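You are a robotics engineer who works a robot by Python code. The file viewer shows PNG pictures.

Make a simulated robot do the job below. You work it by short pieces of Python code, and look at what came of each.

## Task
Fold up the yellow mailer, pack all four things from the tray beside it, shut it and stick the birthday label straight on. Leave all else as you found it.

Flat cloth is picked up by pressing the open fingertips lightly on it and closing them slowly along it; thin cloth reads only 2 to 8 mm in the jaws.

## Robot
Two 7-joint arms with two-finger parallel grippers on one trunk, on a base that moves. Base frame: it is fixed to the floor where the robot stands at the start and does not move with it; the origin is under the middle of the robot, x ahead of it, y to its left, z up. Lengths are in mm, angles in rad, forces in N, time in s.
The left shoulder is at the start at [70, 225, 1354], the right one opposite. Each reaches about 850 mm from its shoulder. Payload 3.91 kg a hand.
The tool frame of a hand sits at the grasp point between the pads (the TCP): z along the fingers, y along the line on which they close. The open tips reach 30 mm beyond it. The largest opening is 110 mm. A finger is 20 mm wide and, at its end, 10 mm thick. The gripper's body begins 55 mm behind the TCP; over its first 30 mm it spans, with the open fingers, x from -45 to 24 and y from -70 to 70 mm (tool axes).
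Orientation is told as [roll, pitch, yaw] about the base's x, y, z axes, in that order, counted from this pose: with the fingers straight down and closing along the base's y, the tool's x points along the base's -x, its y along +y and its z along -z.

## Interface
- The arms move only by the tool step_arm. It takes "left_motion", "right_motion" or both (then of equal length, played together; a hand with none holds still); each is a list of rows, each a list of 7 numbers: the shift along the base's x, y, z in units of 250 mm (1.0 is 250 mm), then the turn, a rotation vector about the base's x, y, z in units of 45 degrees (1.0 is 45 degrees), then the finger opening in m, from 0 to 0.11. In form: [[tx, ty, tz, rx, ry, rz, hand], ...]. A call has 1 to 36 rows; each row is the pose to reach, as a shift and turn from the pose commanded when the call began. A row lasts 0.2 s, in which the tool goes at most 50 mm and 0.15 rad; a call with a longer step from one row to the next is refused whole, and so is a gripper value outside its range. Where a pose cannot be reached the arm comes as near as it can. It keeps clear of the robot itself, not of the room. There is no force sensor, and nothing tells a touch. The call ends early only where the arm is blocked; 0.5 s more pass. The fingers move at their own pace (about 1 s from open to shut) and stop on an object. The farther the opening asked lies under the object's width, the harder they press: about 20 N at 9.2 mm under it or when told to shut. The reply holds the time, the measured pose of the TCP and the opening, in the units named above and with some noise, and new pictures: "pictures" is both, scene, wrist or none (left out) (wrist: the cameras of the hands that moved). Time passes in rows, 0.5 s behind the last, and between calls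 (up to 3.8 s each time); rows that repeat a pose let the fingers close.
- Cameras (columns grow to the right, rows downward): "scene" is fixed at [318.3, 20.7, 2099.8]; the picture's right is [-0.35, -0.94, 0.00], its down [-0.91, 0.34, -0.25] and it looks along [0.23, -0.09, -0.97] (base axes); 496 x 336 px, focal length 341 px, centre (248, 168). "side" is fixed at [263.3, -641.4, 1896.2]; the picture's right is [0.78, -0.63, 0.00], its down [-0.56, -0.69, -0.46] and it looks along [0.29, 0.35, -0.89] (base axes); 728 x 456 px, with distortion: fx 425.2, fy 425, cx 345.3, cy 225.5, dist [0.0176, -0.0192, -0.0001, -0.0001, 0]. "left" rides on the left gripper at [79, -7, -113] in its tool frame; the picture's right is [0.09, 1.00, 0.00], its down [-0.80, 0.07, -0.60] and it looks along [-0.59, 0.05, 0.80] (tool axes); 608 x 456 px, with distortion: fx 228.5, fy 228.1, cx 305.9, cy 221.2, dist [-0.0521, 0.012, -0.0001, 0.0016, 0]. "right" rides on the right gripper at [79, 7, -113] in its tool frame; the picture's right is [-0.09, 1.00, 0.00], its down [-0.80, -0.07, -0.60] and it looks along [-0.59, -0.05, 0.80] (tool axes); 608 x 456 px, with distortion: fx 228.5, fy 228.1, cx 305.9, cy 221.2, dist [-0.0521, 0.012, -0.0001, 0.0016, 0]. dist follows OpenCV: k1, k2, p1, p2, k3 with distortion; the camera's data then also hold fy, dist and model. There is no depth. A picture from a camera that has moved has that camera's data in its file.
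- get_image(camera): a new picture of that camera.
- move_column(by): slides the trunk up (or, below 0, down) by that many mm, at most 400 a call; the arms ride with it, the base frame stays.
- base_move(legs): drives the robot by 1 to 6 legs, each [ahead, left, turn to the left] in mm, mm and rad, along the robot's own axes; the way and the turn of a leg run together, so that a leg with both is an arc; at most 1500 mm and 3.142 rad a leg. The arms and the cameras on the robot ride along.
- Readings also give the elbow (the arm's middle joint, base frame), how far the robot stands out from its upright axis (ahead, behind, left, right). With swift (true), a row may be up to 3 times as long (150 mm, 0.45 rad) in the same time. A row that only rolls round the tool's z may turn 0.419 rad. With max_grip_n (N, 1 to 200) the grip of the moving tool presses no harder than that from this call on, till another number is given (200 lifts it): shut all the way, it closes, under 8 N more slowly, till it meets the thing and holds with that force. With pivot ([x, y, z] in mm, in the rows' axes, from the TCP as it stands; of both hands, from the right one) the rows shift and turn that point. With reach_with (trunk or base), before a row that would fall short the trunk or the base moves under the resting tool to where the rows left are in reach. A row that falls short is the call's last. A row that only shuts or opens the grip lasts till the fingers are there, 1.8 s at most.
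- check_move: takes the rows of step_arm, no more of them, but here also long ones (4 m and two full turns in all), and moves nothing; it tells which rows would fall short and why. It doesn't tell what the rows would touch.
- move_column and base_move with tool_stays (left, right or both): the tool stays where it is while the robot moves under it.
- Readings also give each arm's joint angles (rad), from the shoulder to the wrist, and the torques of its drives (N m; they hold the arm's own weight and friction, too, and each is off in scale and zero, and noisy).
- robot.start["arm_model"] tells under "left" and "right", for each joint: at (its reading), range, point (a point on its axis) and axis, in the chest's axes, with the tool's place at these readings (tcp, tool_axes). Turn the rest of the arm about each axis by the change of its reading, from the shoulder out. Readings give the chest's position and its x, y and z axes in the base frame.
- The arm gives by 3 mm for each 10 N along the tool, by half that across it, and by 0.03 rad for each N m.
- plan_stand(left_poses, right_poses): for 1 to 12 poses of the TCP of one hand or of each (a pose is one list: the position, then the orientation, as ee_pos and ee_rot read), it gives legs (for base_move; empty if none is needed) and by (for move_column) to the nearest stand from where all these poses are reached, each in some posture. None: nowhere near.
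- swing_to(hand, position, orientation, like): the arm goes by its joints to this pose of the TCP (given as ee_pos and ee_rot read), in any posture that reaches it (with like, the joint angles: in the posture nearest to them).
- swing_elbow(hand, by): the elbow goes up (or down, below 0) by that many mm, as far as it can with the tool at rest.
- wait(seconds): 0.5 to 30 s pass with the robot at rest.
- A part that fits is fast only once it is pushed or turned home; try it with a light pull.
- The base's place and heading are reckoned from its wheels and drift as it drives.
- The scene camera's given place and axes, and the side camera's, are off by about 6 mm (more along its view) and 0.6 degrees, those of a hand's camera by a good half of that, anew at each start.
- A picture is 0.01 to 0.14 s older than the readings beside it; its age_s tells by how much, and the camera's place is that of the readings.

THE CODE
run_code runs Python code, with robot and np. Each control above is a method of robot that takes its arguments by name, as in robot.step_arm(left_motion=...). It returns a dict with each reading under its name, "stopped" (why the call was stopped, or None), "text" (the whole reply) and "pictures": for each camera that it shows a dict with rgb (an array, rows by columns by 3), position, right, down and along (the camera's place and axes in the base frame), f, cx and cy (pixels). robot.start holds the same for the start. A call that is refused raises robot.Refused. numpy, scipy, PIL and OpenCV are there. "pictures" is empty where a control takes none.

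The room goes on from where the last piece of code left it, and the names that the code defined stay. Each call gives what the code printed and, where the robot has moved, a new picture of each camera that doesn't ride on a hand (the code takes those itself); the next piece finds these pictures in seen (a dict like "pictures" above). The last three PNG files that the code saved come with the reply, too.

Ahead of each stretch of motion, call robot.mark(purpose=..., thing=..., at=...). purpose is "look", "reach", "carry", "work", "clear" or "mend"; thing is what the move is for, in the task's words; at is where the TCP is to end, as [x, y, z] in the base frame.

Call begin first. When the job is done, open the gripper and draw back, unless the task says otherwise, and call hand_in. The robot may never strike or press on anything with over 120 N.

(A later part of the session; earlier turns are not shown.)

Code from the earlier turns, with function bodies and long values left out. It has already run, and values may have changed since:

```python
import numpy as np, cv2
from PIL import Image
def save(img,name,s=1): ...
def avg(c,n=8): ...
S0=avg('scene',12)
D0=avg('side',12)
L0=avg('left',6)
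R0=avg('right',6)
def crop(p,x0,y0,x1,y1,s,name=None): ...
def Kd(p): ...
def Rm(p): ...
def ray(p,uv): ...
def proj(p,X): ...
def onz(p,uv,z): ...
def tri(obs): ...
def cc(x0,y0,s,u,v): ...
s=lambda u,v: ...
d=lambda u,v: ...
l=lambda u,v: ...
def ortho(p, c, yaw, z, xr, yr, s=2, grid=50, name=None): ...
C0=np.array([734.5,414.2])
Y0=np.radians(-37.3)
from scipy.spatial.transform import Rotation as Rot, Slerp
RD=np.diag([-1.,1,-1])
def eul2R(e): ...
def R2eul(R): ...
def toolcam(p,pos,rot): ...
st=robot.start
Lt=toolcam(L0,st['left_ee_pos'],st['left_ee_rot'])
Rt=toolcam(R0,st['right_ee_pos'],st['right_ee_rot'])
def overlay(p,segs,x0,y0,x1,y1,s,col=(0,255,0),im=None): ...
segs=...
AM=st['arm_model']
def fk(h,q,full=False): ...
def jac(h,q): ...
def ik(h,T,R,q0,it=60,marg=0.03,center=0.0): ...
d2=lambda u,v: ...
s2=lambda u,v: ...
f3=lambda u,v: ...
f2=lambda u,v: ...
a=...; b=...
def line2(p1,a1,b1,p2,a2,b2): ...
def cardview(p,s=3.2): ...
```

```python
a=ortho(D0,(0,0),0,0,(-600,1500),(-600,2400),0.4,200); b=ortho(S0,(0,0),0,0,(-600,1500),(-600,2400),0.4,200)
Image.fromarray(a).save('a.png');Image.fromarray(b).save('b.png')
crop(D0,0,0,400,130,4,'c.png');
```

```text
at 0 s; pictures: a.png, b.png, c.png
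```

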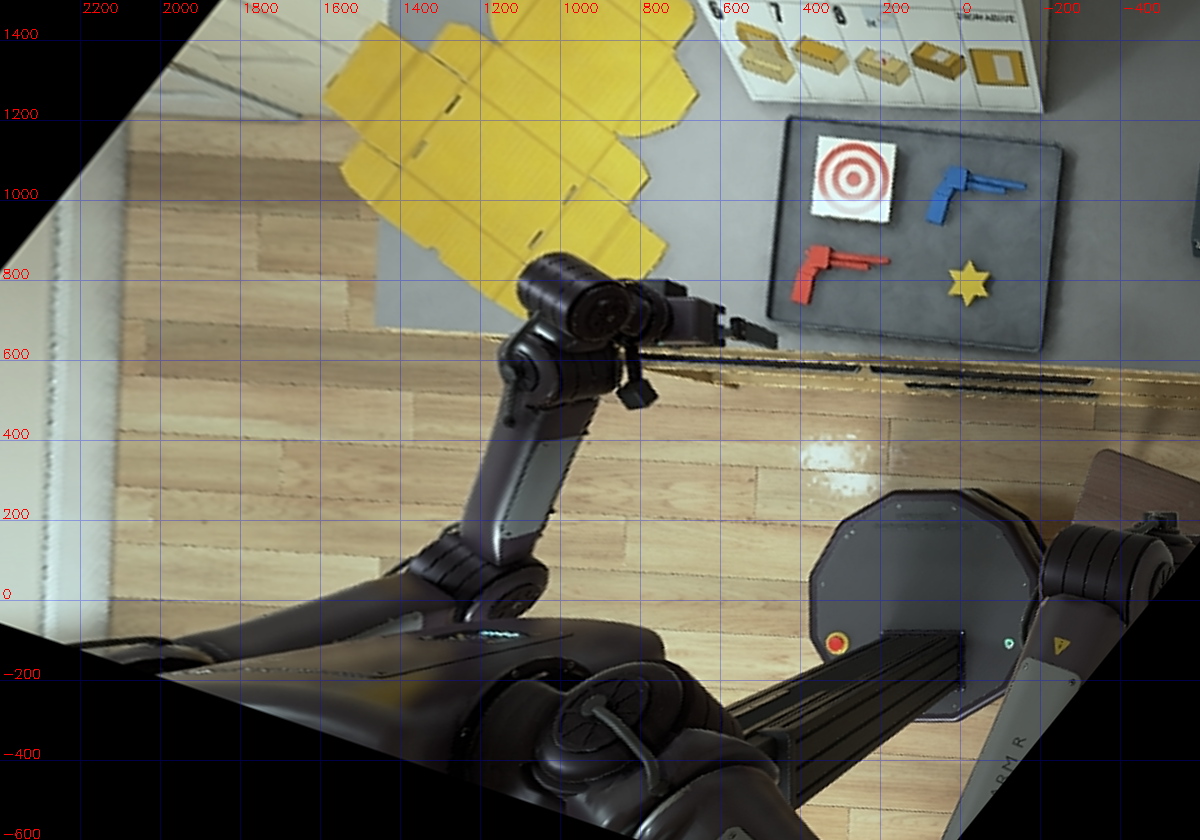

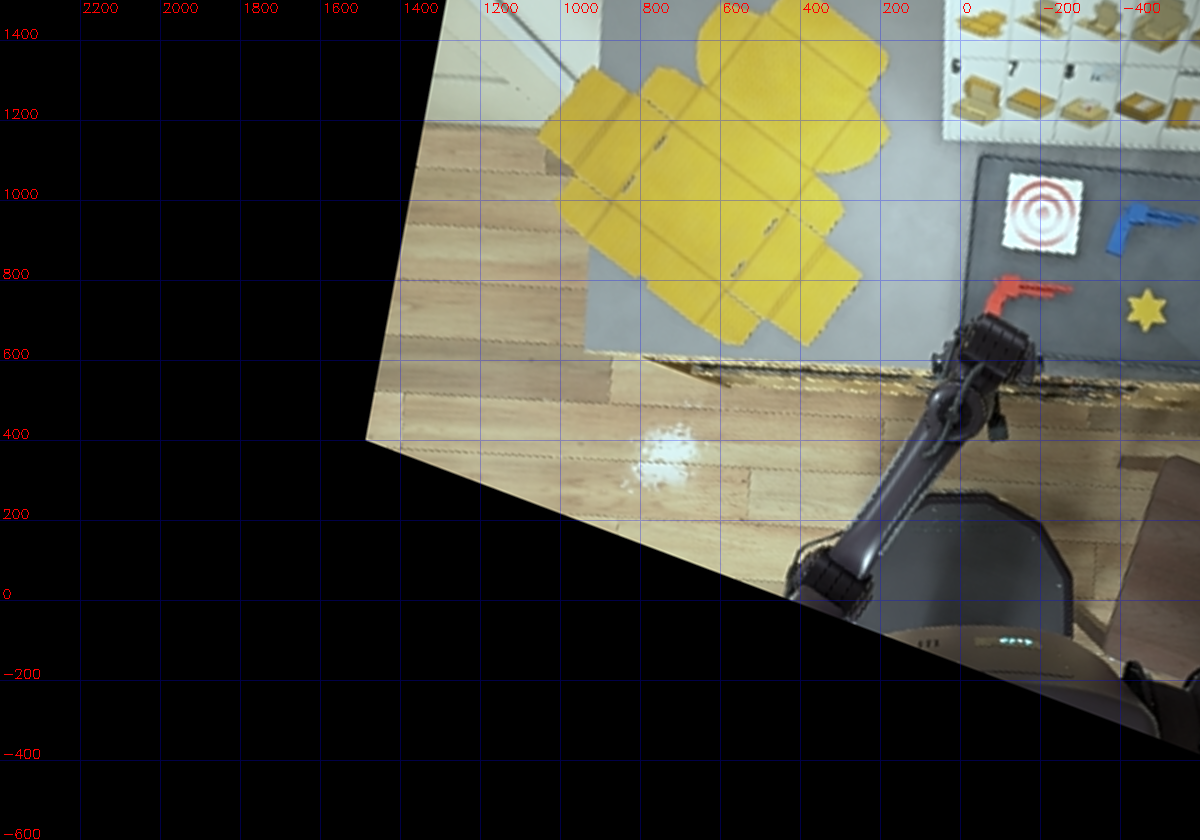

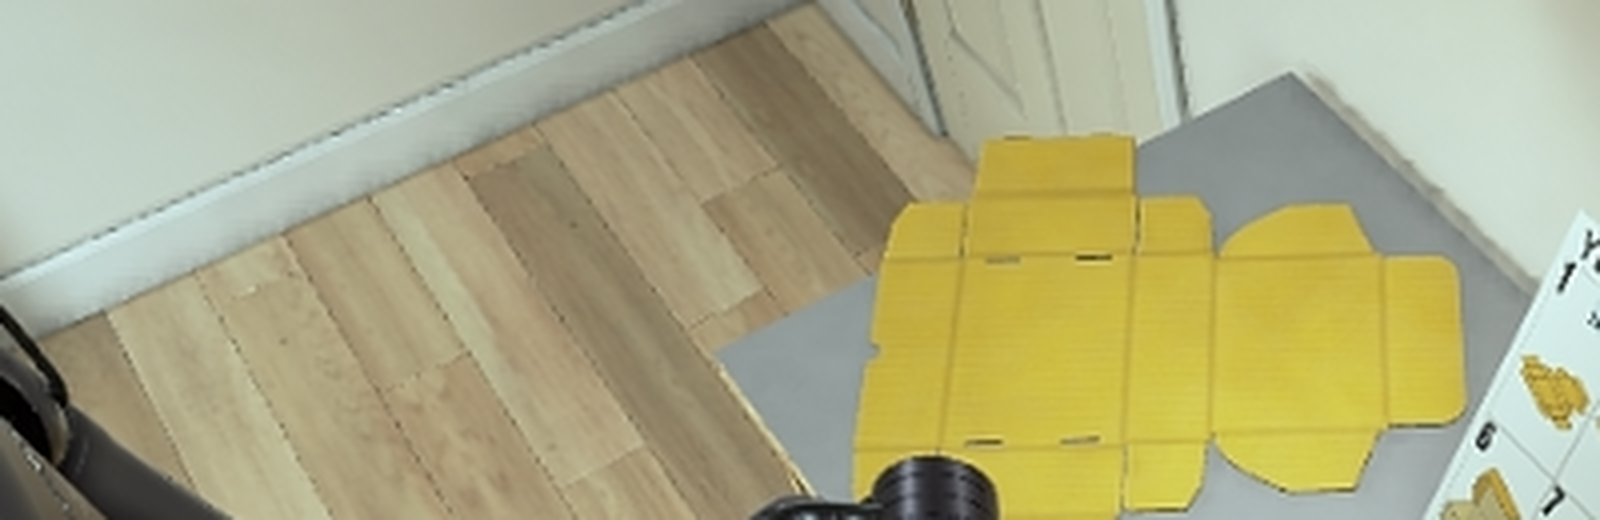

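```python
def Rz(a): return Rot.from_euler('z',a).as_matrix()
def nrm(v): v=np.array(v,float); return v/np.linalg.norm(v)
def frame(dz,xh):
    z=nrm(dz); x=np.array(xh,float); x=nrm(x-z*(x@z)); return np.array([x,np.cross(z,x),z]).T
class Box:
    def __init__(s,c,yaw,z): s.c=np.array([c[0],c[1],z],float); s.yaw=yaw; s.R=Rz(yaw)
    def w(s,p): return s.c+np.array(p,float)@s.R.T
    def l(s,P): return (np.array(P,float)-s.c)@s.R
    def pose(s,tip,dz,xh):
        R=s.R@frame(dz,xh); return s.w(tip)-30*R[:,2],R
Bi=Box(C0,Y0,789); Bw=Box((555.2,506.1),np.radians(-2.95),789)
def rodback(th,b=88,tilt=12,r=55,off=13):
    th=np.radians(th); e=np.array([np.cos(th),0,np.sin(th)]); n=np.array([-np.sin(th),0,np.cos(th)]); t=np.radians(tilt)
    return np.array([77,b,0])+r*e-off*n, np.array([0,-np.cos(t),0])+np.sin(t)*n, n
keys={'right':[Bi.pose((10,0,0),(1,0,-1.2),(-1,0,0)),Bw.pose((10,0,0),(1,0,-1.2),(-1,0,0)),Bw.pose((-95,-40,-30),(1,0,-.6),(-1,0,0)),Bw.pose((-40,-40,50),(1,0,-1),(-1,0,0)),
  Bw.pose((-95,-160,15),(0,0,-1),(-1,0,0)),Bw.pose((40,-160,15),(.3,0,-1),(0,-1,0)),Bw.pose((-50,-170,-20),(1,0,-.2),(0,0,1)),Bw.pose((0,-110,10),(0,0,-1),(-1,0,0))],
 'left':[Bw.pose(*rodback(-10)),Bw.pose(*rodback(45)),Bw.pose(*rodback(90)),Bw.pose(*rodback(120)),Bw.pose((30,50,0),(0,0,-1),(-1,0,0)),Bw.pose((30,60,0),(0,-.7,-1),(0,1,0)),Bw.pose((-95,160,15),(0,0,-1),(-1,0,0)),Bw.pose((0,110,10),(0,0,-1),(-1,0,0))]}
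rng=np.random.default_rng(0)
def marg(h,q):
    rg=np.array(AM[h]['range']); return np.min(np.minimum(q-rg[:,0],rg[:,1]-q))
seeds=[np.array(x) for x in([.3,.5,-.5,1.5,0,-1,0],[.3,1.,-1.,1.5,0,0,0],[0,.3,0,1.5,0,-.5,1.5],[0,.3,0,1.5,0,-.5,-1.5],[.5,1.2,-1.2,1.5,-.5,0,2.5],[.5,1.2,-1.2,1.5,-.5,0,-2.5])]
def bestik(h,T,R,stand):
    x,y,hd,z=stand; Rc=Rz(hd); Tc=Rc.T@(T-np.array([x,y,z])); Rr=Rc.T@R; best=(-1,None)
    for s_ in seeds:
        q,e1,e2=ik(h,Tc,Rr,s_,it=45,center=.3)
        if e1<1 and e2<.01:
            m=marg(h,q)
            if m>best[0]: best=(m,q)
            if m>.4: break
    return best
import time; t0=time.time()
for stand in [(190,640,-25,1200),(200,720,-30,1200),(230,780,-40,1200),(190,640,-25,1120),(200,720,-30,1120),(160,600,-15,1150)]:
    stand=(stand[0],stand[1],np.radians(stand[2]),stand[3])
    print(stand,[ [round(bestik(h,*k,stand)[0],2) for k in keys[h]] for h in keys])
print(time.time()-t0)
```

```text
(190, 640, np.float64(-0.4363323129985824), 1200) [[np.float64(0.47), np.float64(0.47), np.float64(0.4), np.float64(0.19), np.float64(0.13), np.float64(0.3), np.float64(0.51), np.float64(0.14)], [np.float64(0.67), np.float64(0.5), np.float64(0.57), np.float64(0.69), np.float64(0.1), np.float64(0.44), np.float64(0.08), np.float64(0.1)]]
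(200, 720, np.float64(-0.5235987755982988), 1200) [[np.float64(0.49), np.float64(0.42), np.float64(0.38), np.float64(0.16), np.float64(0.13), np.float64(0.32), np.float64(0.68), np.float64(0.15)], [np.float64(0.69), np.float64(0.41), np.float64(0.6), np.float64(0.71), np.float64(0.21), np.float64(0.49), np.float64(0.2), np.float64(0.26)]]
(230, 780, np.float64(-0.6981317007977318), 1200) [[np.float64(0.44), np.float64(0.47), np.float64(0.4), np.float64(0.24), np.float64(0.15), np.float64(0.34), np.float64(0.78), np.float64(0.16)], [np.float64(0.65), np.float64(0.46), np.float64(0.64), np.float64(0.68), np.float64(0.36), np.float64(0.43), np.float64(0.23), np.float64(0.33)]]
(190, 640, np.float64(-0.4363323129985824), 1120) [[np.float64(0.48), np.float64(0.29), np.float64(0.14), np.float64(0.04), np.float64(0.1), np.float64(0.23), np.float64(0.35), np.float64(0.14)], [np.float64(0.8), np.float64(0.39), np.float64(0.57), np.float64(0.63), np.float64(0.18), np.float64(0.28), -1, np.float64(0.19)]]
(200, 720, np.float64(-0.5235987755982988), 1120) [[np.float64(0.5), np.float64(0.3), np.float64(0.12), np.float64(0.03), np.float64(0.08), np.float64(0.24), np.float64(0.44), np.float64(0.13)], [np.float64(0.82), np.float64(0.42), np.float64(0.58), np.float64(0.58), np.float64(0.29), np.float64(0.34), np.float64(0.05), np.float64(0.31)]]
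(160, 600, np.float64(-0.2617993877991494), 1150) [[np.float64(0.49), np.float64(0.38), np.float64(0.28), np.float64(0.12), np.float64(0.09), np.float64(0.21), np.float64(0.36), np.float64(0.12)], [np.float64(0.74), np.float64(0.53), np.float64(0.55), np.float64(0.59), np.float64(0.03), np.float64(0.47), np.float64(0.08), np.float64(0.04)]]
12.116398334503174
at 0 s; pictures: none, as the robot has not moved
```

```python
LOG=[]
def note(r,pr=True):
    global last
    last=r; LOG.append({k:v for k,v in r.items() if k not in('pictures',)})
    if pr: print('t',r['t'],'stopped',r['stopped'],'base',r['robot x, y, heading'],'chest z',r['chest position'][2])
    return r
robot.mark(purpose='reach',thing='yellow mailer',at=[554,481,985])
r=note(robot.base_move(legs=[[-28.7,800.3,float(np.radians(-35))]]))
print(r['text'])
L1=avg('left',4); R1=avg('right',2); S1=avg('scene',6); D1=avg('side',6)
save(L1['rgb'],'a.png',2.2)
```

```text
t 4.2 stopped None base [216.6, 759.6, -0.631] chest z 1353.2
t: 4.2
left_ee_pos: [557.6, 471.1, 984.1]
left_ee_rot: [0.003, 0.001, -0.629]
left_opening: 109.8
left_joint angles: [0.251, -0.145, -0.609, 1.63, 0.08, -1.918, 0.548]
left_joint torques: [15.31, -9.46, -0.32, 6.13, 0.02, -0.24, -0.02]
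left_elbow: [445.9, 799.3, 1075.8]
right_ee_pos: [25.7, 167.0, 1108.3]
right_ee_rot: [0.002, 0.002, -0.631]
right_opening: 110.0
right_joint angles: [0.812, 2.255, -1.234, 1.946, -1.131, 0.314, 1.414]
right_joint torques: [-0.19, 10.09, 6.82, -2.01, 0.13, -0.03, 0.06]
right_elbow: [-102.4, 407.7, 1479.7]
trunk travel left (down, up): [-849.0, 91.0]
robot x, y, heading: [216.6, 759.6, -0.631]
stands out: [495.0, 265.0, 286.0, 659.0]
chest position: [218.9, 753.6, 1353.2]
chest axes: [[0.8082, -0.5889, -0.0022], [0.5889, 0.8082, 0.0006], [0.0014, -0.0018, 1.0]]
at 4 s; pictures: scene, side, a.png
```

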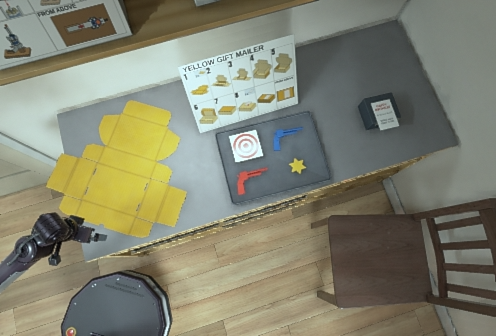

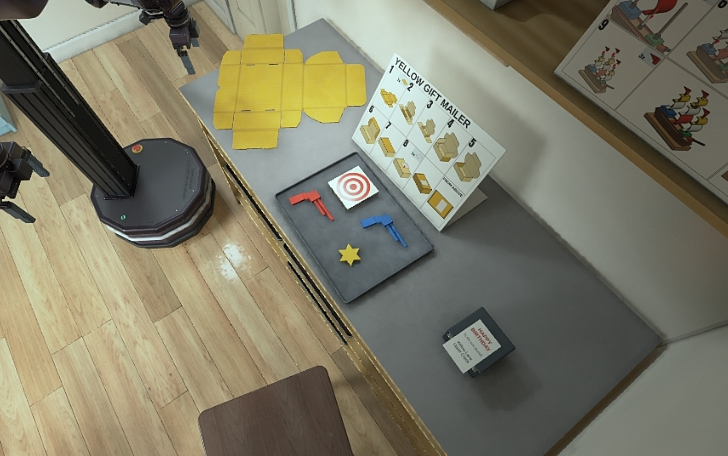

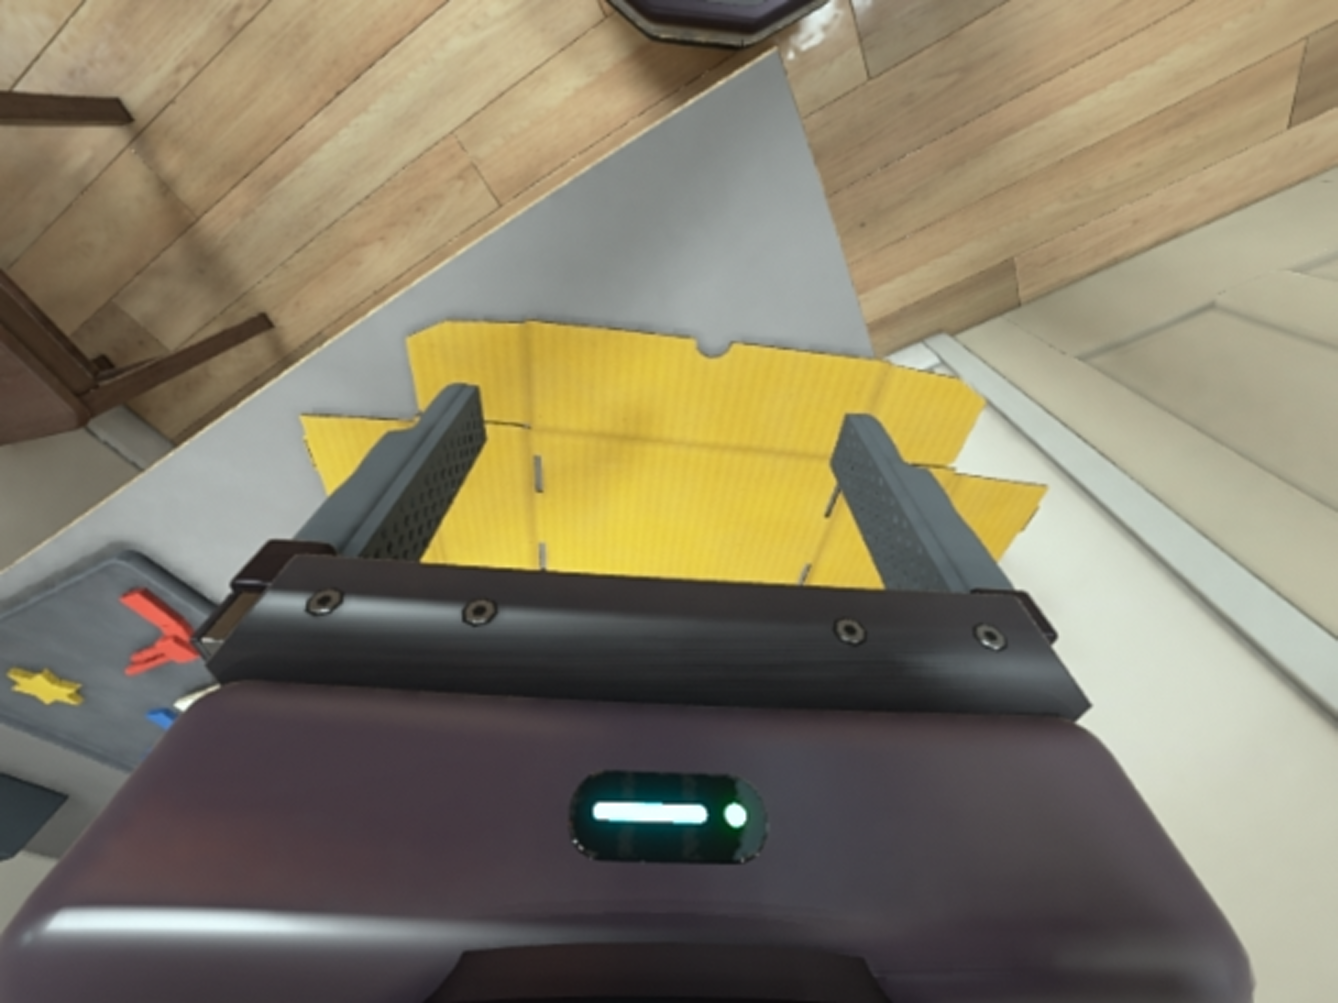

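```python
CT=dict(base=[(-77,-114),(77,-114),(77,114),(-77,114)])
def mir(P): return [(a,-b) for a,b in P]
def blank3d(ang):
    # returns dict name -> polygon in box frame; angles in degrees (fold toward the inside positive)
    g=lambda k:np.radians(ang.get(k,0)); out={}
    def hinge(M,p,ax,th):
        R=Rot.from_rotvec(np.array(ax,float)*th).as_matrix(); T=np.eye(4); T[:3,:3]=R; p=np.array([p[0],p[1],0.]); T[:3,3]=p-R@p; return M@T
    def put(n,M,P):
        P=np.array([(a,b,0,1) for a,b in P],float); out[n]=(P@M.T)[:,:3]; FR[n]=M
    FR={}; I=np.eye(4); put('base',I,CT['base'])
    F=hinge(I,(-77,0),(0,1,0),g('F')); put('F',F,[(-77,-111),(-151,-111),(-151,-10),(-142,0),(-151,10),(-151,111),(-77,111)])
    B=hinge(I,(77,0),(0,-1,0),g('B')); put('B',B,[(77,-111),(151,-111),(151,111),(77,111)])
    Ld=hinge(B,(151,0),(0,-1,0),g('lid')); put('lid',Ld,[(151,-104),(302,-104),(302,104),(151,104)])
    put('tuck',hinge(Ld,(302,0),(0,-1,0),g('tuck')),[(302,-100),(352,-100),(365,-95),(371,-80),(371,80),(365,95),(352,100),(302,100)])
    for sd,sg in(('L',1),('R',-1)):
        m=lambda P:[(a,b*sg) for a,b in P]; ax=(sg,0,0)
        put('eF'+sd,hinge(F,(0,111*sg),ax,g('eF'+sd)),m([(-80,111),(-80,185),(-132,185),(-145,160),(-148,111)]))
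        put('eB'+sd,hinge(B,(0,111*sg),ax,g('eB'+sd)),m([(80,111),(80,185),(132,185),(145,160),(148,111)]))
        put('w'+sd,hinge(Ld,(0,104*sg),ax,g('w'+sd)),m([(153,104),(160,120),(174,137),(195,155),(222,169),(272,170),(296,104)]))
        O=hinge(I,(0,114*sg),ax,g('o'+sd)); put('o'+sd,O,m([(-77,114),(77,114),(77,188),(-77,188)]))
        Sp=hinge(O,(0,188*sg),ax,ang.get('s'+sd,ang.get('i'+sd,0)/2)*np.pi/180); put('s'+sd,Sp,m([(-74,188),(74,188),(74,195),(-74,195)]))
        put('i'+sd,hinge(Sp,(0,195*sg),ax,(ang.get('i'+sd,0)-ang.get('s'+sd,ang.get('i'+sd,0)/2))*np.pi/180),m([(-74,195),(74,195),(71,267),(53,267),(52,270),(28,270),(27,267),(-27,267),(-28,270),(-52,270),(-53,267),(-71,267)]))
    blank3d.FR=FR
    return out
def blanksegs(B,ang={},only=None):
    segs=[B.w(np.vstack([P,P[:1]])) for k,P in blank3d(ang).items() if only is None or k in only]
    for sa in(1,-1):
        for sb in(1,-1): segs.append(B.w([(25*sa,108*sb,0),(56*sa,108*sb,0)]))
    return segs
TC=np.array([511.5,590.5]); TY=np.radians(-2.95); Tb=Box(TC,TY,786)
tsegs=[Tb.w([(617,0,0),(0,0,0),(0,-1500,0)])]
Image.fromarray(overlay(L1,blanksegs(Bi)+tsegs,100,0,520,290,3.5)).save('a.png')
fs=[]
for sg in(1,-1): fs+=[[(10,55*sg,-55),(10,55*sg,30),(-10,55*sg,30),(-10,55*sg,-55)],[(10,55*sg,30),(10,65*sg,30),(10,65*sg,0)]]
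def reading(n=10):
    rs=[robot.get_image(camera='scene') for i in range(n)]
    return {k:np.mean([r[k] for r in rs],0) for k in rs[0] if k.startswith(('left_','right_','chest'))}
print(robot.get_image(camera='scene').keys())
crop(L1,150,160,470,280,5,'b.png');crop(R1,150,160,470,280,5,'c.png');
```

```text
dict_keys(['stopped', 'text', 'taken', 'pictures'])
at 4 s; pictures: a.png, b.png, c.png
```

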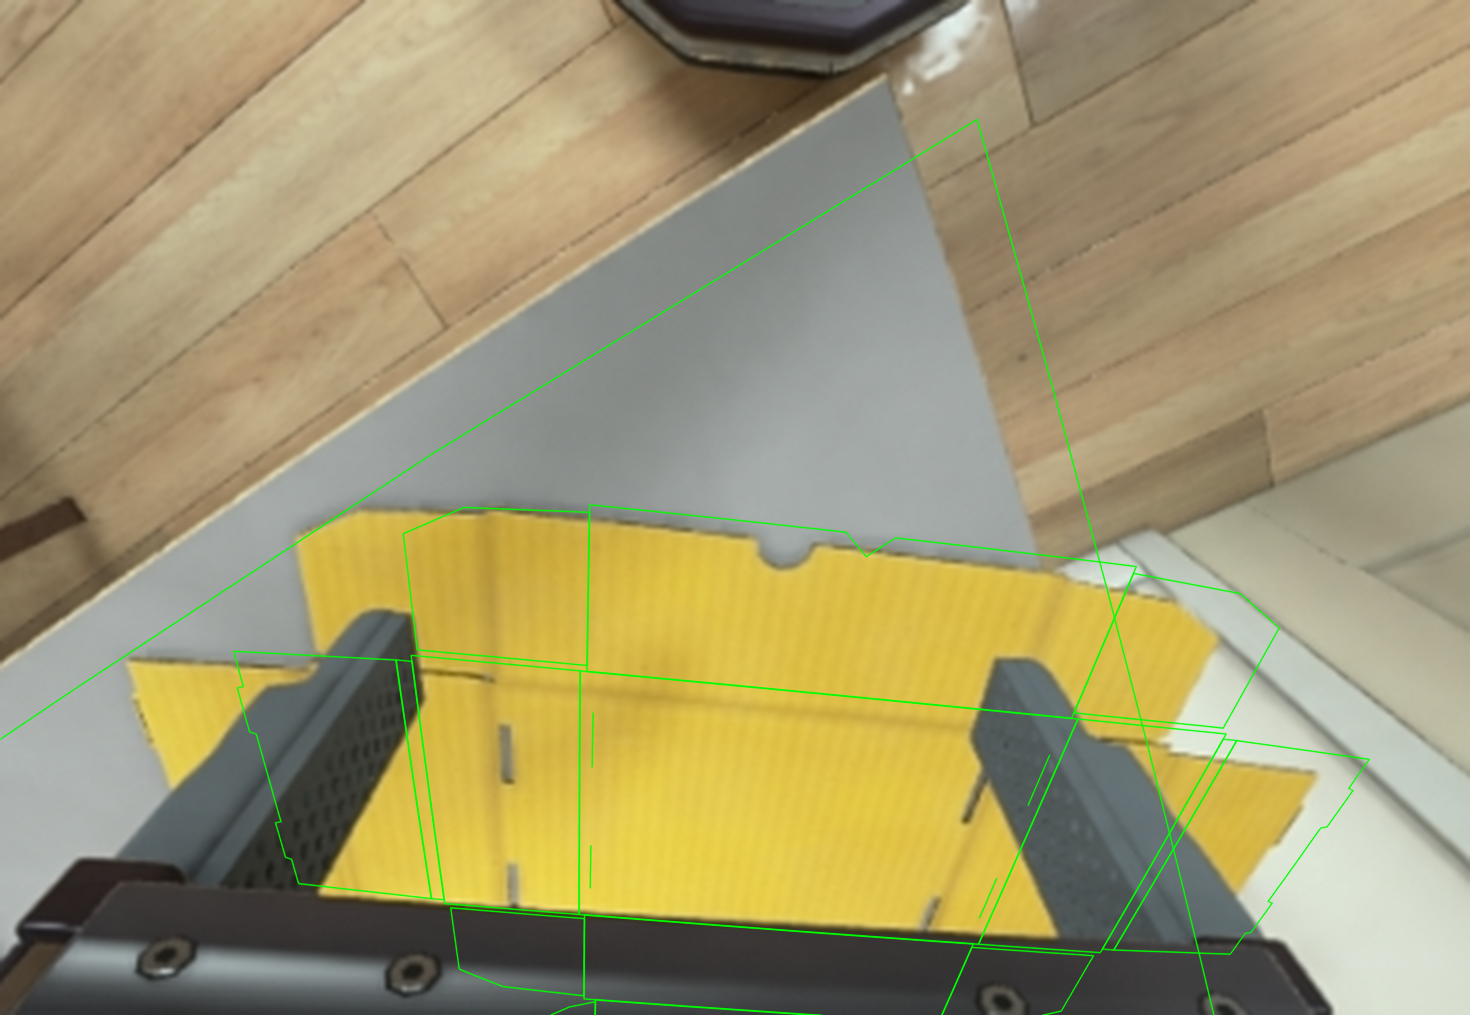

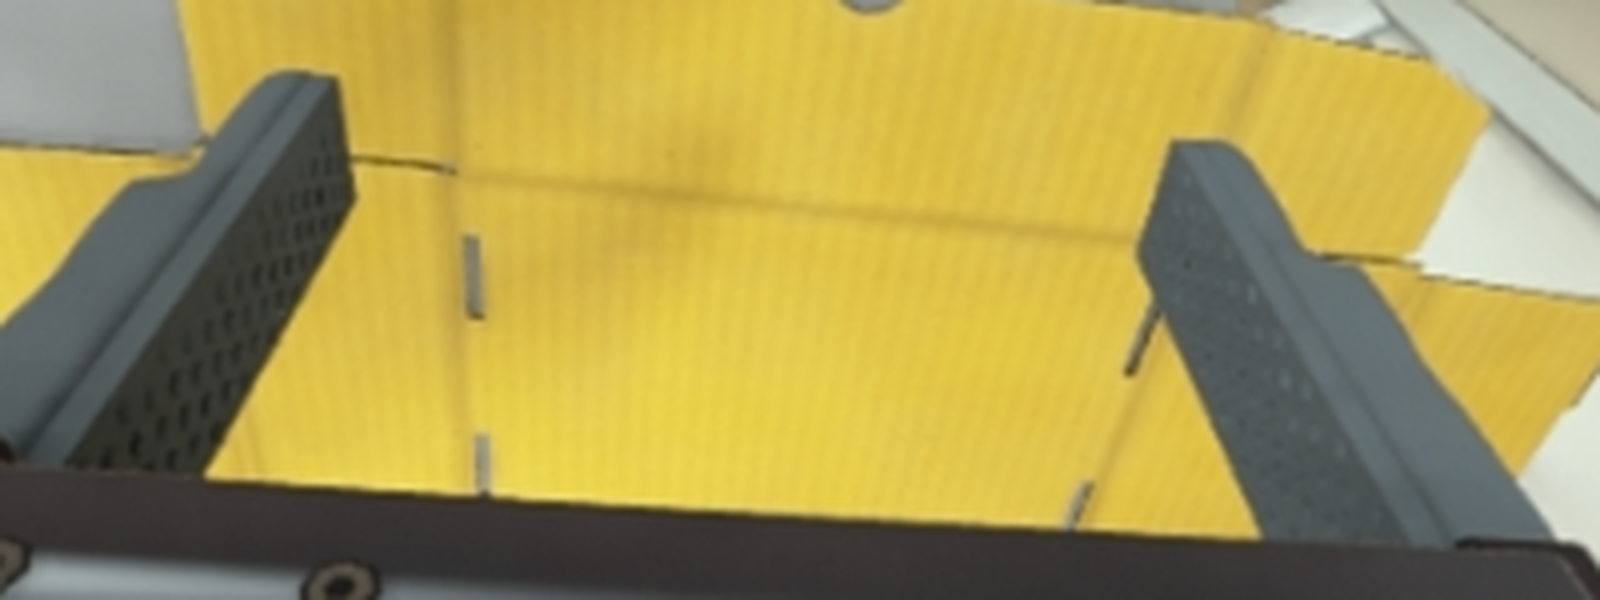

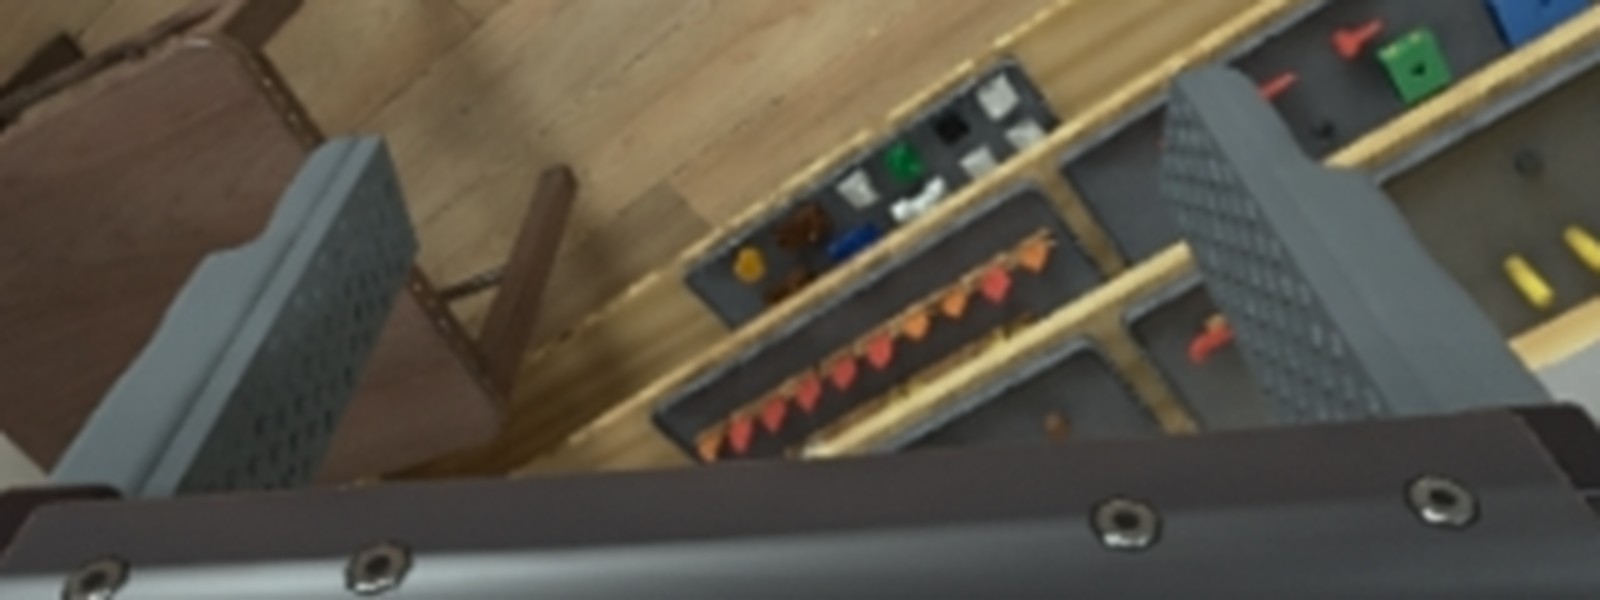

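```python
from scipy.optimize import least_squares
def camcorr(p,d):
    # d: shift in camera axes (3), rotation in camera axes (3)
    R=Rm(p); q=dict(p); q['position']=p['position']+d[:3]@R
    R2=Rot.from_rotvec(d[3:]).as_matrix().T@R
    q['right'],q['down'],q['along']=R2; return q
def camT(p,t):  # planar transform x,y,yaw about PIV
    q=dict(p); R=Rz(t[2]); q['position']=R@(p['position']-PIV)+PIV+np.array([t[0],t[1],0])
    for k in('right','down','along'): q[k]=R@p[k]
    return q
PIV=np.array([560,500,0.])
def nomtool(h):
    sg=1 if h=='left' else -1; p=dict(Lt if h=='left' else Rt); p['position']=np.array([79.,-7*sg,-113]); 
    c,s_=np.cos(np.radians(5*sg)),np.sin(np.radians(5*sg)); al=np.radians(36.3)
    p['right']=np.array([s_,c,0]); p['down']=np.array([-np.cos(al)*c,np.cos(al)*s_,-np.sin(al)]); p['along']=np.array([-np.sin(al)*c,np.sin(al)*s_,np.cos(al)])
    return p
np.set_printoptions(precision=4); print(Lt['position'],Rm(Lt),Rt['position'],Rm(Rt),Rm(nomtool('left')))
print(toolcam(L1,last['left_ee_pos'],last['left_ee_rot'])['position'],toolcam(R1,last['right_ee_pos'],last['right_ee_rot'])['position'])
for i in range(4):
    p=robot.get_image(camera='left')['pictures']['left']; print(p['position'],p['along'])
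np.set_printoptions(precision=1)
print(robot.get_image(camera='left')['text'])
```

```text
[  79.2181   -7.1537 -112.6563] [[ 0.0891  0.996   0.001 ]
 [-0.8012  0.0723 -0.594 ]
 [-0.5917  0.0522  0.8045]] [  78.7133    4.9264 -113.2117] [[-0.088   0.9961  0.0008]
 [-0.8016 -0.0703 -0.5938]
 [-0.5914 -0.0529  0.8046]] [[ 0.0872  0.9962 -0.    ]
 [-0.8029  0.0702 -0.592 ]
 [-0.5898  0.0516  0.8059]]
[  78.708    -6.876  -115.0425] [  78.8922    6.5286 -112.3296]
[ 489.8  511.5 1099.2] [ 0.5087 -0.3045 -0.8052]
[ 489.8  511.5 1099.2] [ 0.5087 -0.3045 -0.8052]
[ 489.8  511.5 1099.2] [ 0.5087 -0.3045 -0.8052]
[ 489.8  511.5 1099.2] [ 0.5087 -0.3045 -0.8052]
taken
at 4 s; pictures: none, as the robot has not moved
```

```python
def nomtool(h):
    sg=1 if h=='left' else -1; p=dict(Lt if h=='left' else Rt); p['position']=np.array([79.,-7*sg,-113]); 
    c,s_=np.cos(0.0884*sg),np.sin(0.0884*sg); al=np.radians(36.38)
    p['right']=np.array([s_,c,0]); p['down']=np.array([-np.cos(al)*c,np.cos(al)*s_,-np.sin(al)]); p['along']=np.array([-np.sin(al)*c,np.sin(al)*s_,np.cos(al)])
    return p
NT={h:nomtool(h) for h in('left','right')}
def toolpose(h,p):
    R=Rm(p).T@Rm(NT[h]); return p['position']-R@NT[h]['position'],R
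# features: name -> (a,b) initial, symmetric in b
FE=dict(wtipF=(-71,267),wtipB=(71,267),slitF=(-78,111),slitB=(78,111),frontC=(-151,111),notch=(-142,0),slotF1=(-56,108),slotF2=(-26,108),slotB1=(26,108),earF1=(-132,185),earF2=(-145,160),lidC=(302,102),lidH=(152,106))
o1=lambda u,v:cc(100,0,3.5,u,v)
OBS=[]  # (pic, cam, stand, blankstate, feature, sign, uv)
def add(p,c,k,bs,lst):
    for f,sg,uv in lst: OBS.append((p,c,k,bs,f,sg,np.array(uv,float)))
add(S0,'scene',0,0,[('wtipF',1,s(50,770)),('wtipB',1,s(178,508)),('slitF',1,s(336,882)),('slitB',1,s(462,580)),('slitF',-1,s(768,1018)),('slitB',-1,s(884,708)),('wtipF',-1,s(1080,1098)),('wtipB',-1,s(1175,815)),('notch',1,s(492,1072)),('frontC',1,s(283,1022)),('frontC',-1,s(712,1160)),('lidC',1,s(655,187)),('lidC',-1,s(1020,297)),('lidH',1,s(535,446)),('lidH',-1,s(932,570)),('T',0,f3(258,783)),('TB',0,s(135,195)),('earF1',1,s(152,938)),('earF1',-1,s(870,1165))])
add(D0,'side',0,0,[('wtipF',1,d(533,175)),('wtipB',1,d(797,168)),('slitF',1,d(492,382)),('slitB',1,d(797,374)),('slitF',-1,d(452,712)),('slitB',-1,d(780,703)),('wtipB',-1,d(750,962)),('notch',1,d(348,544)),('frontC',1,d(353,388)),('frontC',-1,d(305,720)),('lidC',1,d(1230,378)),('lidC',-1,d(1234,678)),('lidH',1,d(940,378)),('lidH',-1,d(930,692)),('T',0,d(62,548)),('TB',0,d(1070,57)),('slotF1',1,d(537,386)),('slotF2',1,d(596,384)),('slotB1',1,d(693,382)),('slotF1',-1,d(502,706)),('slotF2',-1,d(565,703)),('slotB1',-1,d(668,702))])
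add(L0,'left',0,0,[('wtipF',1,l(988,945)),('wtipB',1,l(640,1075)),('slitF',1,l(917,783)),('slitF',-1,l(722,480)),('wtipF',-1,l(487,180)),('notch',1,l(1045,549)),('frontC',1,l(1147,690)),('frontC',-1,l(997,335)),('slotF1',-1,l(649,529)),('slotF2',-1,l(545,583)),('slotF1',1,l(845,812)),('slotF2',1,l(755,851)),('slotB1',1,l(620,906)),('earF1',-1,l(848,219)),('earF2',-1,l(928,246))])
add(L1,'left',1,0,[('T',0,o1(885,75)),('wtipF',-1,o1(128,660)),('wtipF',1,o1(1316,773)),('slitF',-1,o1(494,679)),('frontC',-1,o1(488,512)),('frontC',1,o1(1064,575)),('notch',1,o1(785,568)),('slotF1',-1,o1(506,725)),('slotF2',-1,o1(508,782)),('slotF2',1,o1(966,822)),('slotB1',-1,o1(513,865)),('slotB1',1,o1(936,899)),('earF1',-1,o1(297,538)),('earF2',-1,o1(358,512)),('earF2',1,o1(1180,602)),('earF1',1,o1(1217,636))])
fc=lambda u,v:cc(150,160,5,u,v)
FOBS={'left':[((10,-55,30),fc(336,76)),((-10,-55,30),fc(356,200)),((10,55,30),fc(1173,142)),((-10,55,30),fc(1137,252))],
      'right':[((10,-55,30),fc(384,139)),((-10,-55,30),fc(418,252)),((10,55,30),fc(1172,76)),((-10,55,30),fc(1158,198))]}
CAMS=['scene','side','left','right']; FN=list(FE)
def unpack(x,nst,nb):
    i=0;o={}
    for c in CAMS: o[c]=x[i:i+6]; i+=6
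    o['st']=np.vstack([np.zeros(3),x[i:i+3*nst].reshape(-1,3)]); i+=3*nst
    o['bl']=x[i:i+3*nb].reshape(-1,3); i+=3*nb
    o['z']=x[i]; o['T']=x[i+1:i+3]; o['TB']=x[i+3:i+5]; i+=5
    o['F']=dict(zip(FN,x[i:].reshape(-1,2))); return o
def runBA(bl0,nst,st0=None):
    nb=len(bl0); x0=np.r_[np.zeros(24),np.zeros(3*nst) if st0 is None else np.ravel(st0),np.ravel(bl0),789,511,590,1128,563,np.ravel([FE[f] for f in FN])].astype(float)
    def res(x):
        o=unpack(x,nst,nb); r=[]; cache={}
        for p,c,k,bs,f,sg,uv in OBS:
            if id(p) not in cache: cache[id(p)]=camT(camcorr(p,o[c]),o['st'][k])
            q=cache[id(p)]
            if f in('T','TB'): X=np.r_[o[f],o['z']-2.5]
            else: X=Box(o['bl'][bs][:2],o['bl'][bs][2],o['z']).w([o['F'][f][0],o['F'][f][1]*sg,0])
            r+=list((proj(q,X)-uv)/0.5)
        for h in FOBS:
            q=camcorr(NT[h],o[h])
            for X,uv in FOBS[h]: r+=list((proj(q,np.array(X,float))-uv)/0.7)
        for c in CAMS:
            k=1 if c in('scene','side') else .6
            r+=list(o[c]/(k*np.array([5,5,8,.009,.009,.009])))
        for f in FN: r+=list((o['F'][f]-FE[f])/6)
        r+=[o['F']['notch'][1]*10,(o['F']['slitF'][0]+o['F']['slitB'][0])*10]
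        r+=list((o['st'][1:]/[50,50,.05]).ravel())
        return np.array(r)
    so=least_squares(res,x0,loss='soft_l1',x_scale='jac'); o=unpack(so.x,nst,nb)
    cov=np.linalg.inv(so.jac.T@so.jac); sd=unpack(np.sqrt(np.diag(cov)),nst,nb)
    r=res(so.x)[:2*len(OBS)].reshape(-1,2)*.5
    print('rms px',np.sqrt((r**2).mean()),'worst',[(OBS[i][1],OBS[i][4],OBS[i][5],r[i].round(1)) for i in np.argsort(-np.abs(r).max(1))[:4]])
    for c in CAMS: print(c,o[c][:3],np.degrees(o[c][3:]).round(2),'sd',sd[c][:3],np.degrees(sd[c][3:]).round(2))
    print('stands',[(t[:2],round(np.degrees(t[2]),2)) for t in o['st']],'z',o['z'],'sd',sd['z'],'T',o['T'],o['TB'],'blank',[(t[:2],round(np.degrees(t[2]),2)) for t in o['bl']])
    return o
CAL=runBA([[734.5,414.2,Y0]],1); print(CAL['F'])
```

```text
rms px 0.2947078830075415 worst [('scene', 'notch', 1, array([ 1.2, -0.1])), ('left', 'earF2', 1, array([-1.,  0.])), ('scene', 'T', 0, array([-0.3,  0.9])), ('side', 'T', 0, array([-0.9, -0.2]))]
scene [ 1.5  0.1 -7.2] [-0.4  0.4 -0.1] sd [4.7 4.6 6.9] [0.2 0.2 0.3]
side [ 1.   4.2 -3.8] [-0.2 -0.6  0.2] sd [4.4 4.9 7. ] [0.2 0.2 0.3]
left [ 2.1 -2.1  7.9] [0.  0.4 0.3] sd [0.6 0.7 0.7] [0.1 0.2 0.2]
right [ 0.7 -0.9 -1. ] [ 0.   0.  -0.1] sd [1.  0.9 0.8] [0.3 0.3 0.2]
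stands [(array([0., 0.]), np.float64(0.0)), (array([ 0.1, 13.5]), np.float64(-0.0))] z 801.4980813989274 sd 2.4000345260223552 T [492.4 582.6] [1102.3  548.8] blank [(array([715.3, 403. ]), np.float64(-37.67))]
{'wtipF': array([-70. , 263.6]), 'wtipB': array([ 70.5, 262.6]), 'slitF': array([-78.1, 110.5]), 'slitB': array([ 78.1, 110.1]), 'frontC': array([-148.5,  109.4]), 'notch': array([-139.1,    0. ]), 'slotF1': array([-55.3, 106.7]), 'slotF2': array([-24.3, 107.1]), 'slotB1': array([ 26.1, 106.7]), 'earF1': array([-130.8,  182. ]), 'earF2': array([-143.3,  157.9]), 'lidC': array([298.1,  99.8]), 'lidH': array([151. , 105.3])}
at 4 s; pictures: none, as the robot has not moved
```

```python
CUR=1
def fixcam(p,c,k=None):
    # calibrated camera in the current odometry frame
    q=camcorr(p,CAL[c]); k=(0 if c in('scene','side') else CUR) if k is None else k
    q=camT(q,CAL['st'][k]); t=CAL['st'][CUR]; R=Rz(-t[2])
    q['position']=R@(q['position']-PIV-np.array([t[0],t[1],0]))+PIV
    for kk in('right','down','along'): q[kk]=R@q[kk]
    return q
def cur(X):
    t=CAL['st'][CUR]; X=np.array(X,float); n=len(X); X=np.r_[X,0][:3]
    return (Rz(-t[2])@(X-PIV-np.array([t[0],t[1],0]))+PIV)[:n]
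def snap(c,n=3): return fixcam(avg(c,n),c)
def meas(h): return toolpose(h,robot.get_image(camera=h)['pictures'][h])
CMD={h:list(meas(h))+[110.] for h in('left','right')}
def resync():
    for h in CMD: CMD[h][:2]=meas(h)
def rdist(A,B): return np.linalg.norm(Rot.from_matrix(B@A.T).as_rotvec())
from scipy.interpolate import PchipInterpolator
def dense(h,wps,smooth=True,start=None):
    # wps: list of (T,R,opening mm) ; returns function of s and knots
    s0=start or CMD[h]; W=[tuple(s0)]+[tuple(w) for w in wps]
    return W
def mkpath(h,wps,v=40,w=0.12,n=None,smooth=True,ease=True,start=None):
    W=dense(h,wps,start=start)
    L=np.array([max(np.linalg.norm(b[0]-a[0])/v,rdist(a[1],b[1])/w,abs(b[2]-a[2])/25,1e-3) for a,b in zip(W[:-1],W[1:])]); S=np.r_[0,np.cumsum(L)]
    Q=Rot.from_matrix([x[1] for x in W]).as_quat()
    for i in range(1,len(Q)):
        if Q[i]@Q[i-1]<0: Q[i]*=-1
    Y=np.c_[[x[0] for x in W],Q,[x[2] for x in W]]
    f=PchipInterpolator(S,Y) if smooth and len(W)>2 else (lambda s:np.array([np.interp(s,S,Y[:,j]) for j in range(8)]).T)
    sl=Slerp(S,Rot.from_quat(Q))
    N=n or max(1,int(np.ceil(S[-1]*(1.15 if ease else 1))))
    while True:
        u=np.arange(1,N+1)/N
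        if ease and N>3: u=u-0.45*np.sin(2*np.pi*u)/(2*np.pi)*min(1,6/N)
        ss=np.clip(u*S[-1],0,S[-1]); y=f(ss); Rs=sl(ss).as_matrix()
        out=[(y[i,:3],Rs[i],float(np.clip(y[i,7],0,110))) for i in range(N)]
        pv=[W[0]]+out
        if all(np.linalg.norm(b[0]-a[0])<49 and rdist(a[1],b[1])<0.148 for a,b in zip(pv[:-1],pv[1:])): return out
        N+=1
def rows(h,path,ref=None):
    T0,R0=(ref or CMD[h])[:2]
    return [[*map(float,(T-T0)/250),*map(float,Rot.from_matrix(R@R0.T).as_rotvec()/(np.pi/4)),o/1000] for T,R,o in path]
def both(lw,rw,**k):
    a=mkpath('left',lw,**k); b=mkpath('right',rw,**k); n=max(len(a),len(b))
    for _ in range(3):
        a=mkpath('left',lw,n=n,**k); b=mkpath('right',rw,n=n,**k); n=max(len(a),len(b))
    return a,b
def chk(left=None,right=None):
    kw={}
    for h,p in(('left',left),('right',right)):
        if p:
            if len(p)>36: p=[p[i] for i in np.round(np.linspace(0,len(p)-1,36)).astype(int)]
            kw[h+'_motion']=rows(h,p)
    print(robot.check_move(**kw)['text'])
def go(left=None,right=None,**kw):
    P={h:list(p) for h,p in(('left',left),('right',right)) if p}; n=max(map(len,P.values()))
    for h in P: P[h]+= [P[h][-1]]*(n-len(P[h]))
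    for i in range(0,n,36):
        r=robot.step_arm(**{h+'_motion':rows(h,P[h][i:i+36]) for h in P},pictures='none',**kw); note(r,False)
        for h in P: CMD[h]=list(P[h][i:i+36][-1])
        if r['stopped']: print('STOPPED',r['stopped']); print(r['text']); break
    status(list(P)); return r
def status(hs=('left','right')):
    r=last; print('t',r['t'],'chest z',r['chest position'][2])
    for h in hs:
        T,R=meas(h)
        print(h,'tip(B)',B.l(T+30*R[:,2]),'err',B.R.T@(T-CMD[h][0]),'rot err %.3f'%rdist(R,CMD[h][1]),'open',r[h+'_opening'],'q',r[h+'_joint angles'],'tau',r[h+'_joint torques'],'elbow',B.l(r[h+'_elbow']))
def W(Bx,tip,dz,xh,o): return (*Bx.pose(tip,dz,xh),float(o))
def setframes():
    global Bi,Tb,Bw,tsegs
    ty=np.arctan2(*(CAL['TB']-CAL['T'])[::-1])-CAL['st'][CUR][2]
    Bi=Box(cur(CAL['bl'][0][:2]),CAL['bl'][0][2]-CAL['st'][CUR][2],CAL['z']); Tb=Box(cur(CAL['T']),ty,CAL['z']-2.5); Bw=Box(Tb.w((48,-82,0))[:2],ty,CAL['z'])
    tsegs=[Tb.w([(611,0,0),(300,0,0),(0,0,0),(0,-200,0),(0,-600,0),(0,-1500,0)])]
setframes(); B=Bw
print(Bi.c,Bw.c,np.degrees(Bw.yaw))
lw=[W(Bw,(90,170,200),(0.2,-.7,-1),(0,-1,0.3),60),W(Bw,(135,280,190),(0,-1,-.35),(0,0,1),0)]
lw2=[W(Bw,(135,280,190),(0,-1,-.35),(0,0,1),0)]
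rw=[W(Bi,(10,0,175),(1,0,-1.2),(-1,0,0),110)]
a,b=both(lw2,rw); print(len(a)); chk(a,b)
for h,p in(('left',a),('right',b)):
    q=np.array(last[h+'_joint angles']); Rc=np.array(last['chest axes']).T; pc=np.array(last['chest position'])
    for i,(T,R,o) in enumerate(p):
        q,e1,e2=ik(h,Rc.T@(T-pc),Rc.T@R,q,it=30,center=.05)
        if i%4==0 or i==len(p)-1: print(h,i,q.round(2).tolist(),round(e1,1))
```

```text
[715.2 389.5 801.5] [535.7 484.5 801.5] -3.171905104348524
23
left hand would fall short: row 3, 4, 5, 6, 7, 8, 9, 10, 11, 12, 13, 14, 15, 16, 17, 18, 19, 20, 21, 22, 23 (row 3: the arm would meet the robot's body; short by 11.0 mm and 0.07 rad; another posture of the arm reaches the last pose; with reach_with the robot looks for a place from which the rows are in reach)
right hand would fall short: row 21, 22, 23 (row 21: the arm would meet the other arm; short by 18.0 mm and 0.017 rad; the last pose is in reach with the trunk moved by -200.0 mm; with reach_with the robot looks for a place from which the rows are in reach)
left 0 [0.23, -0.14, -0.57, 1.66, 0.17, -1.93, 0.5] 0.0
left 4 [0.1, -0.15, -0.38, 1.8, 0.48, -1.98, 0.32] 0.0
left 8 [-0.03, -0.37, 0.01, 1.94, 0.4, -1.98, 0.33] 6.7
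left 12 [-0.07, -0.37, 0.14, 2.0, 0.88, -1.98, 0.14] 23.8
left 16 [-0.07, -0.37, 0.26, 2.08, 1.01, -1.98, 0.33] 33.3
left 20 [0.05, -0.37, 0.48, 2.02, 1.15, -1.98, 0.42] 49.0
left 22 [0.15, -0.37, 0.63, 1.97, 1.14, -1.98, 0.52] 59.2
right 0 [0.75, 2.25, -1.2, 2.01, -1.05, 0.31, 1.51] 0.0
right 4 [0.69, 2.15, -1.06, 2.24, -0.94, 0.14, 1.85] 0.0
right 8 [0.53, 1.8, -0.77, 2.33, -1.06, -0.17, 2.18] 0.0
right 12 [0.92, 1.2, -1.07, 2.2, -1.35, -0.56, 2.42] 0.0
right 16 [1.07, 0.77, -1.28, 1.91, -1.31, -0.81, 2.51] 0.0
right 20 [0.82, 0.4, -1.02, 1.58, -1.02, -1.15, 2.02] 0.0
right 22 [0.8, 0.27, -1.05, 1.43, -0.63, -1.19, 1.67] 0.0
at 4 s; pictures: scene, side
```

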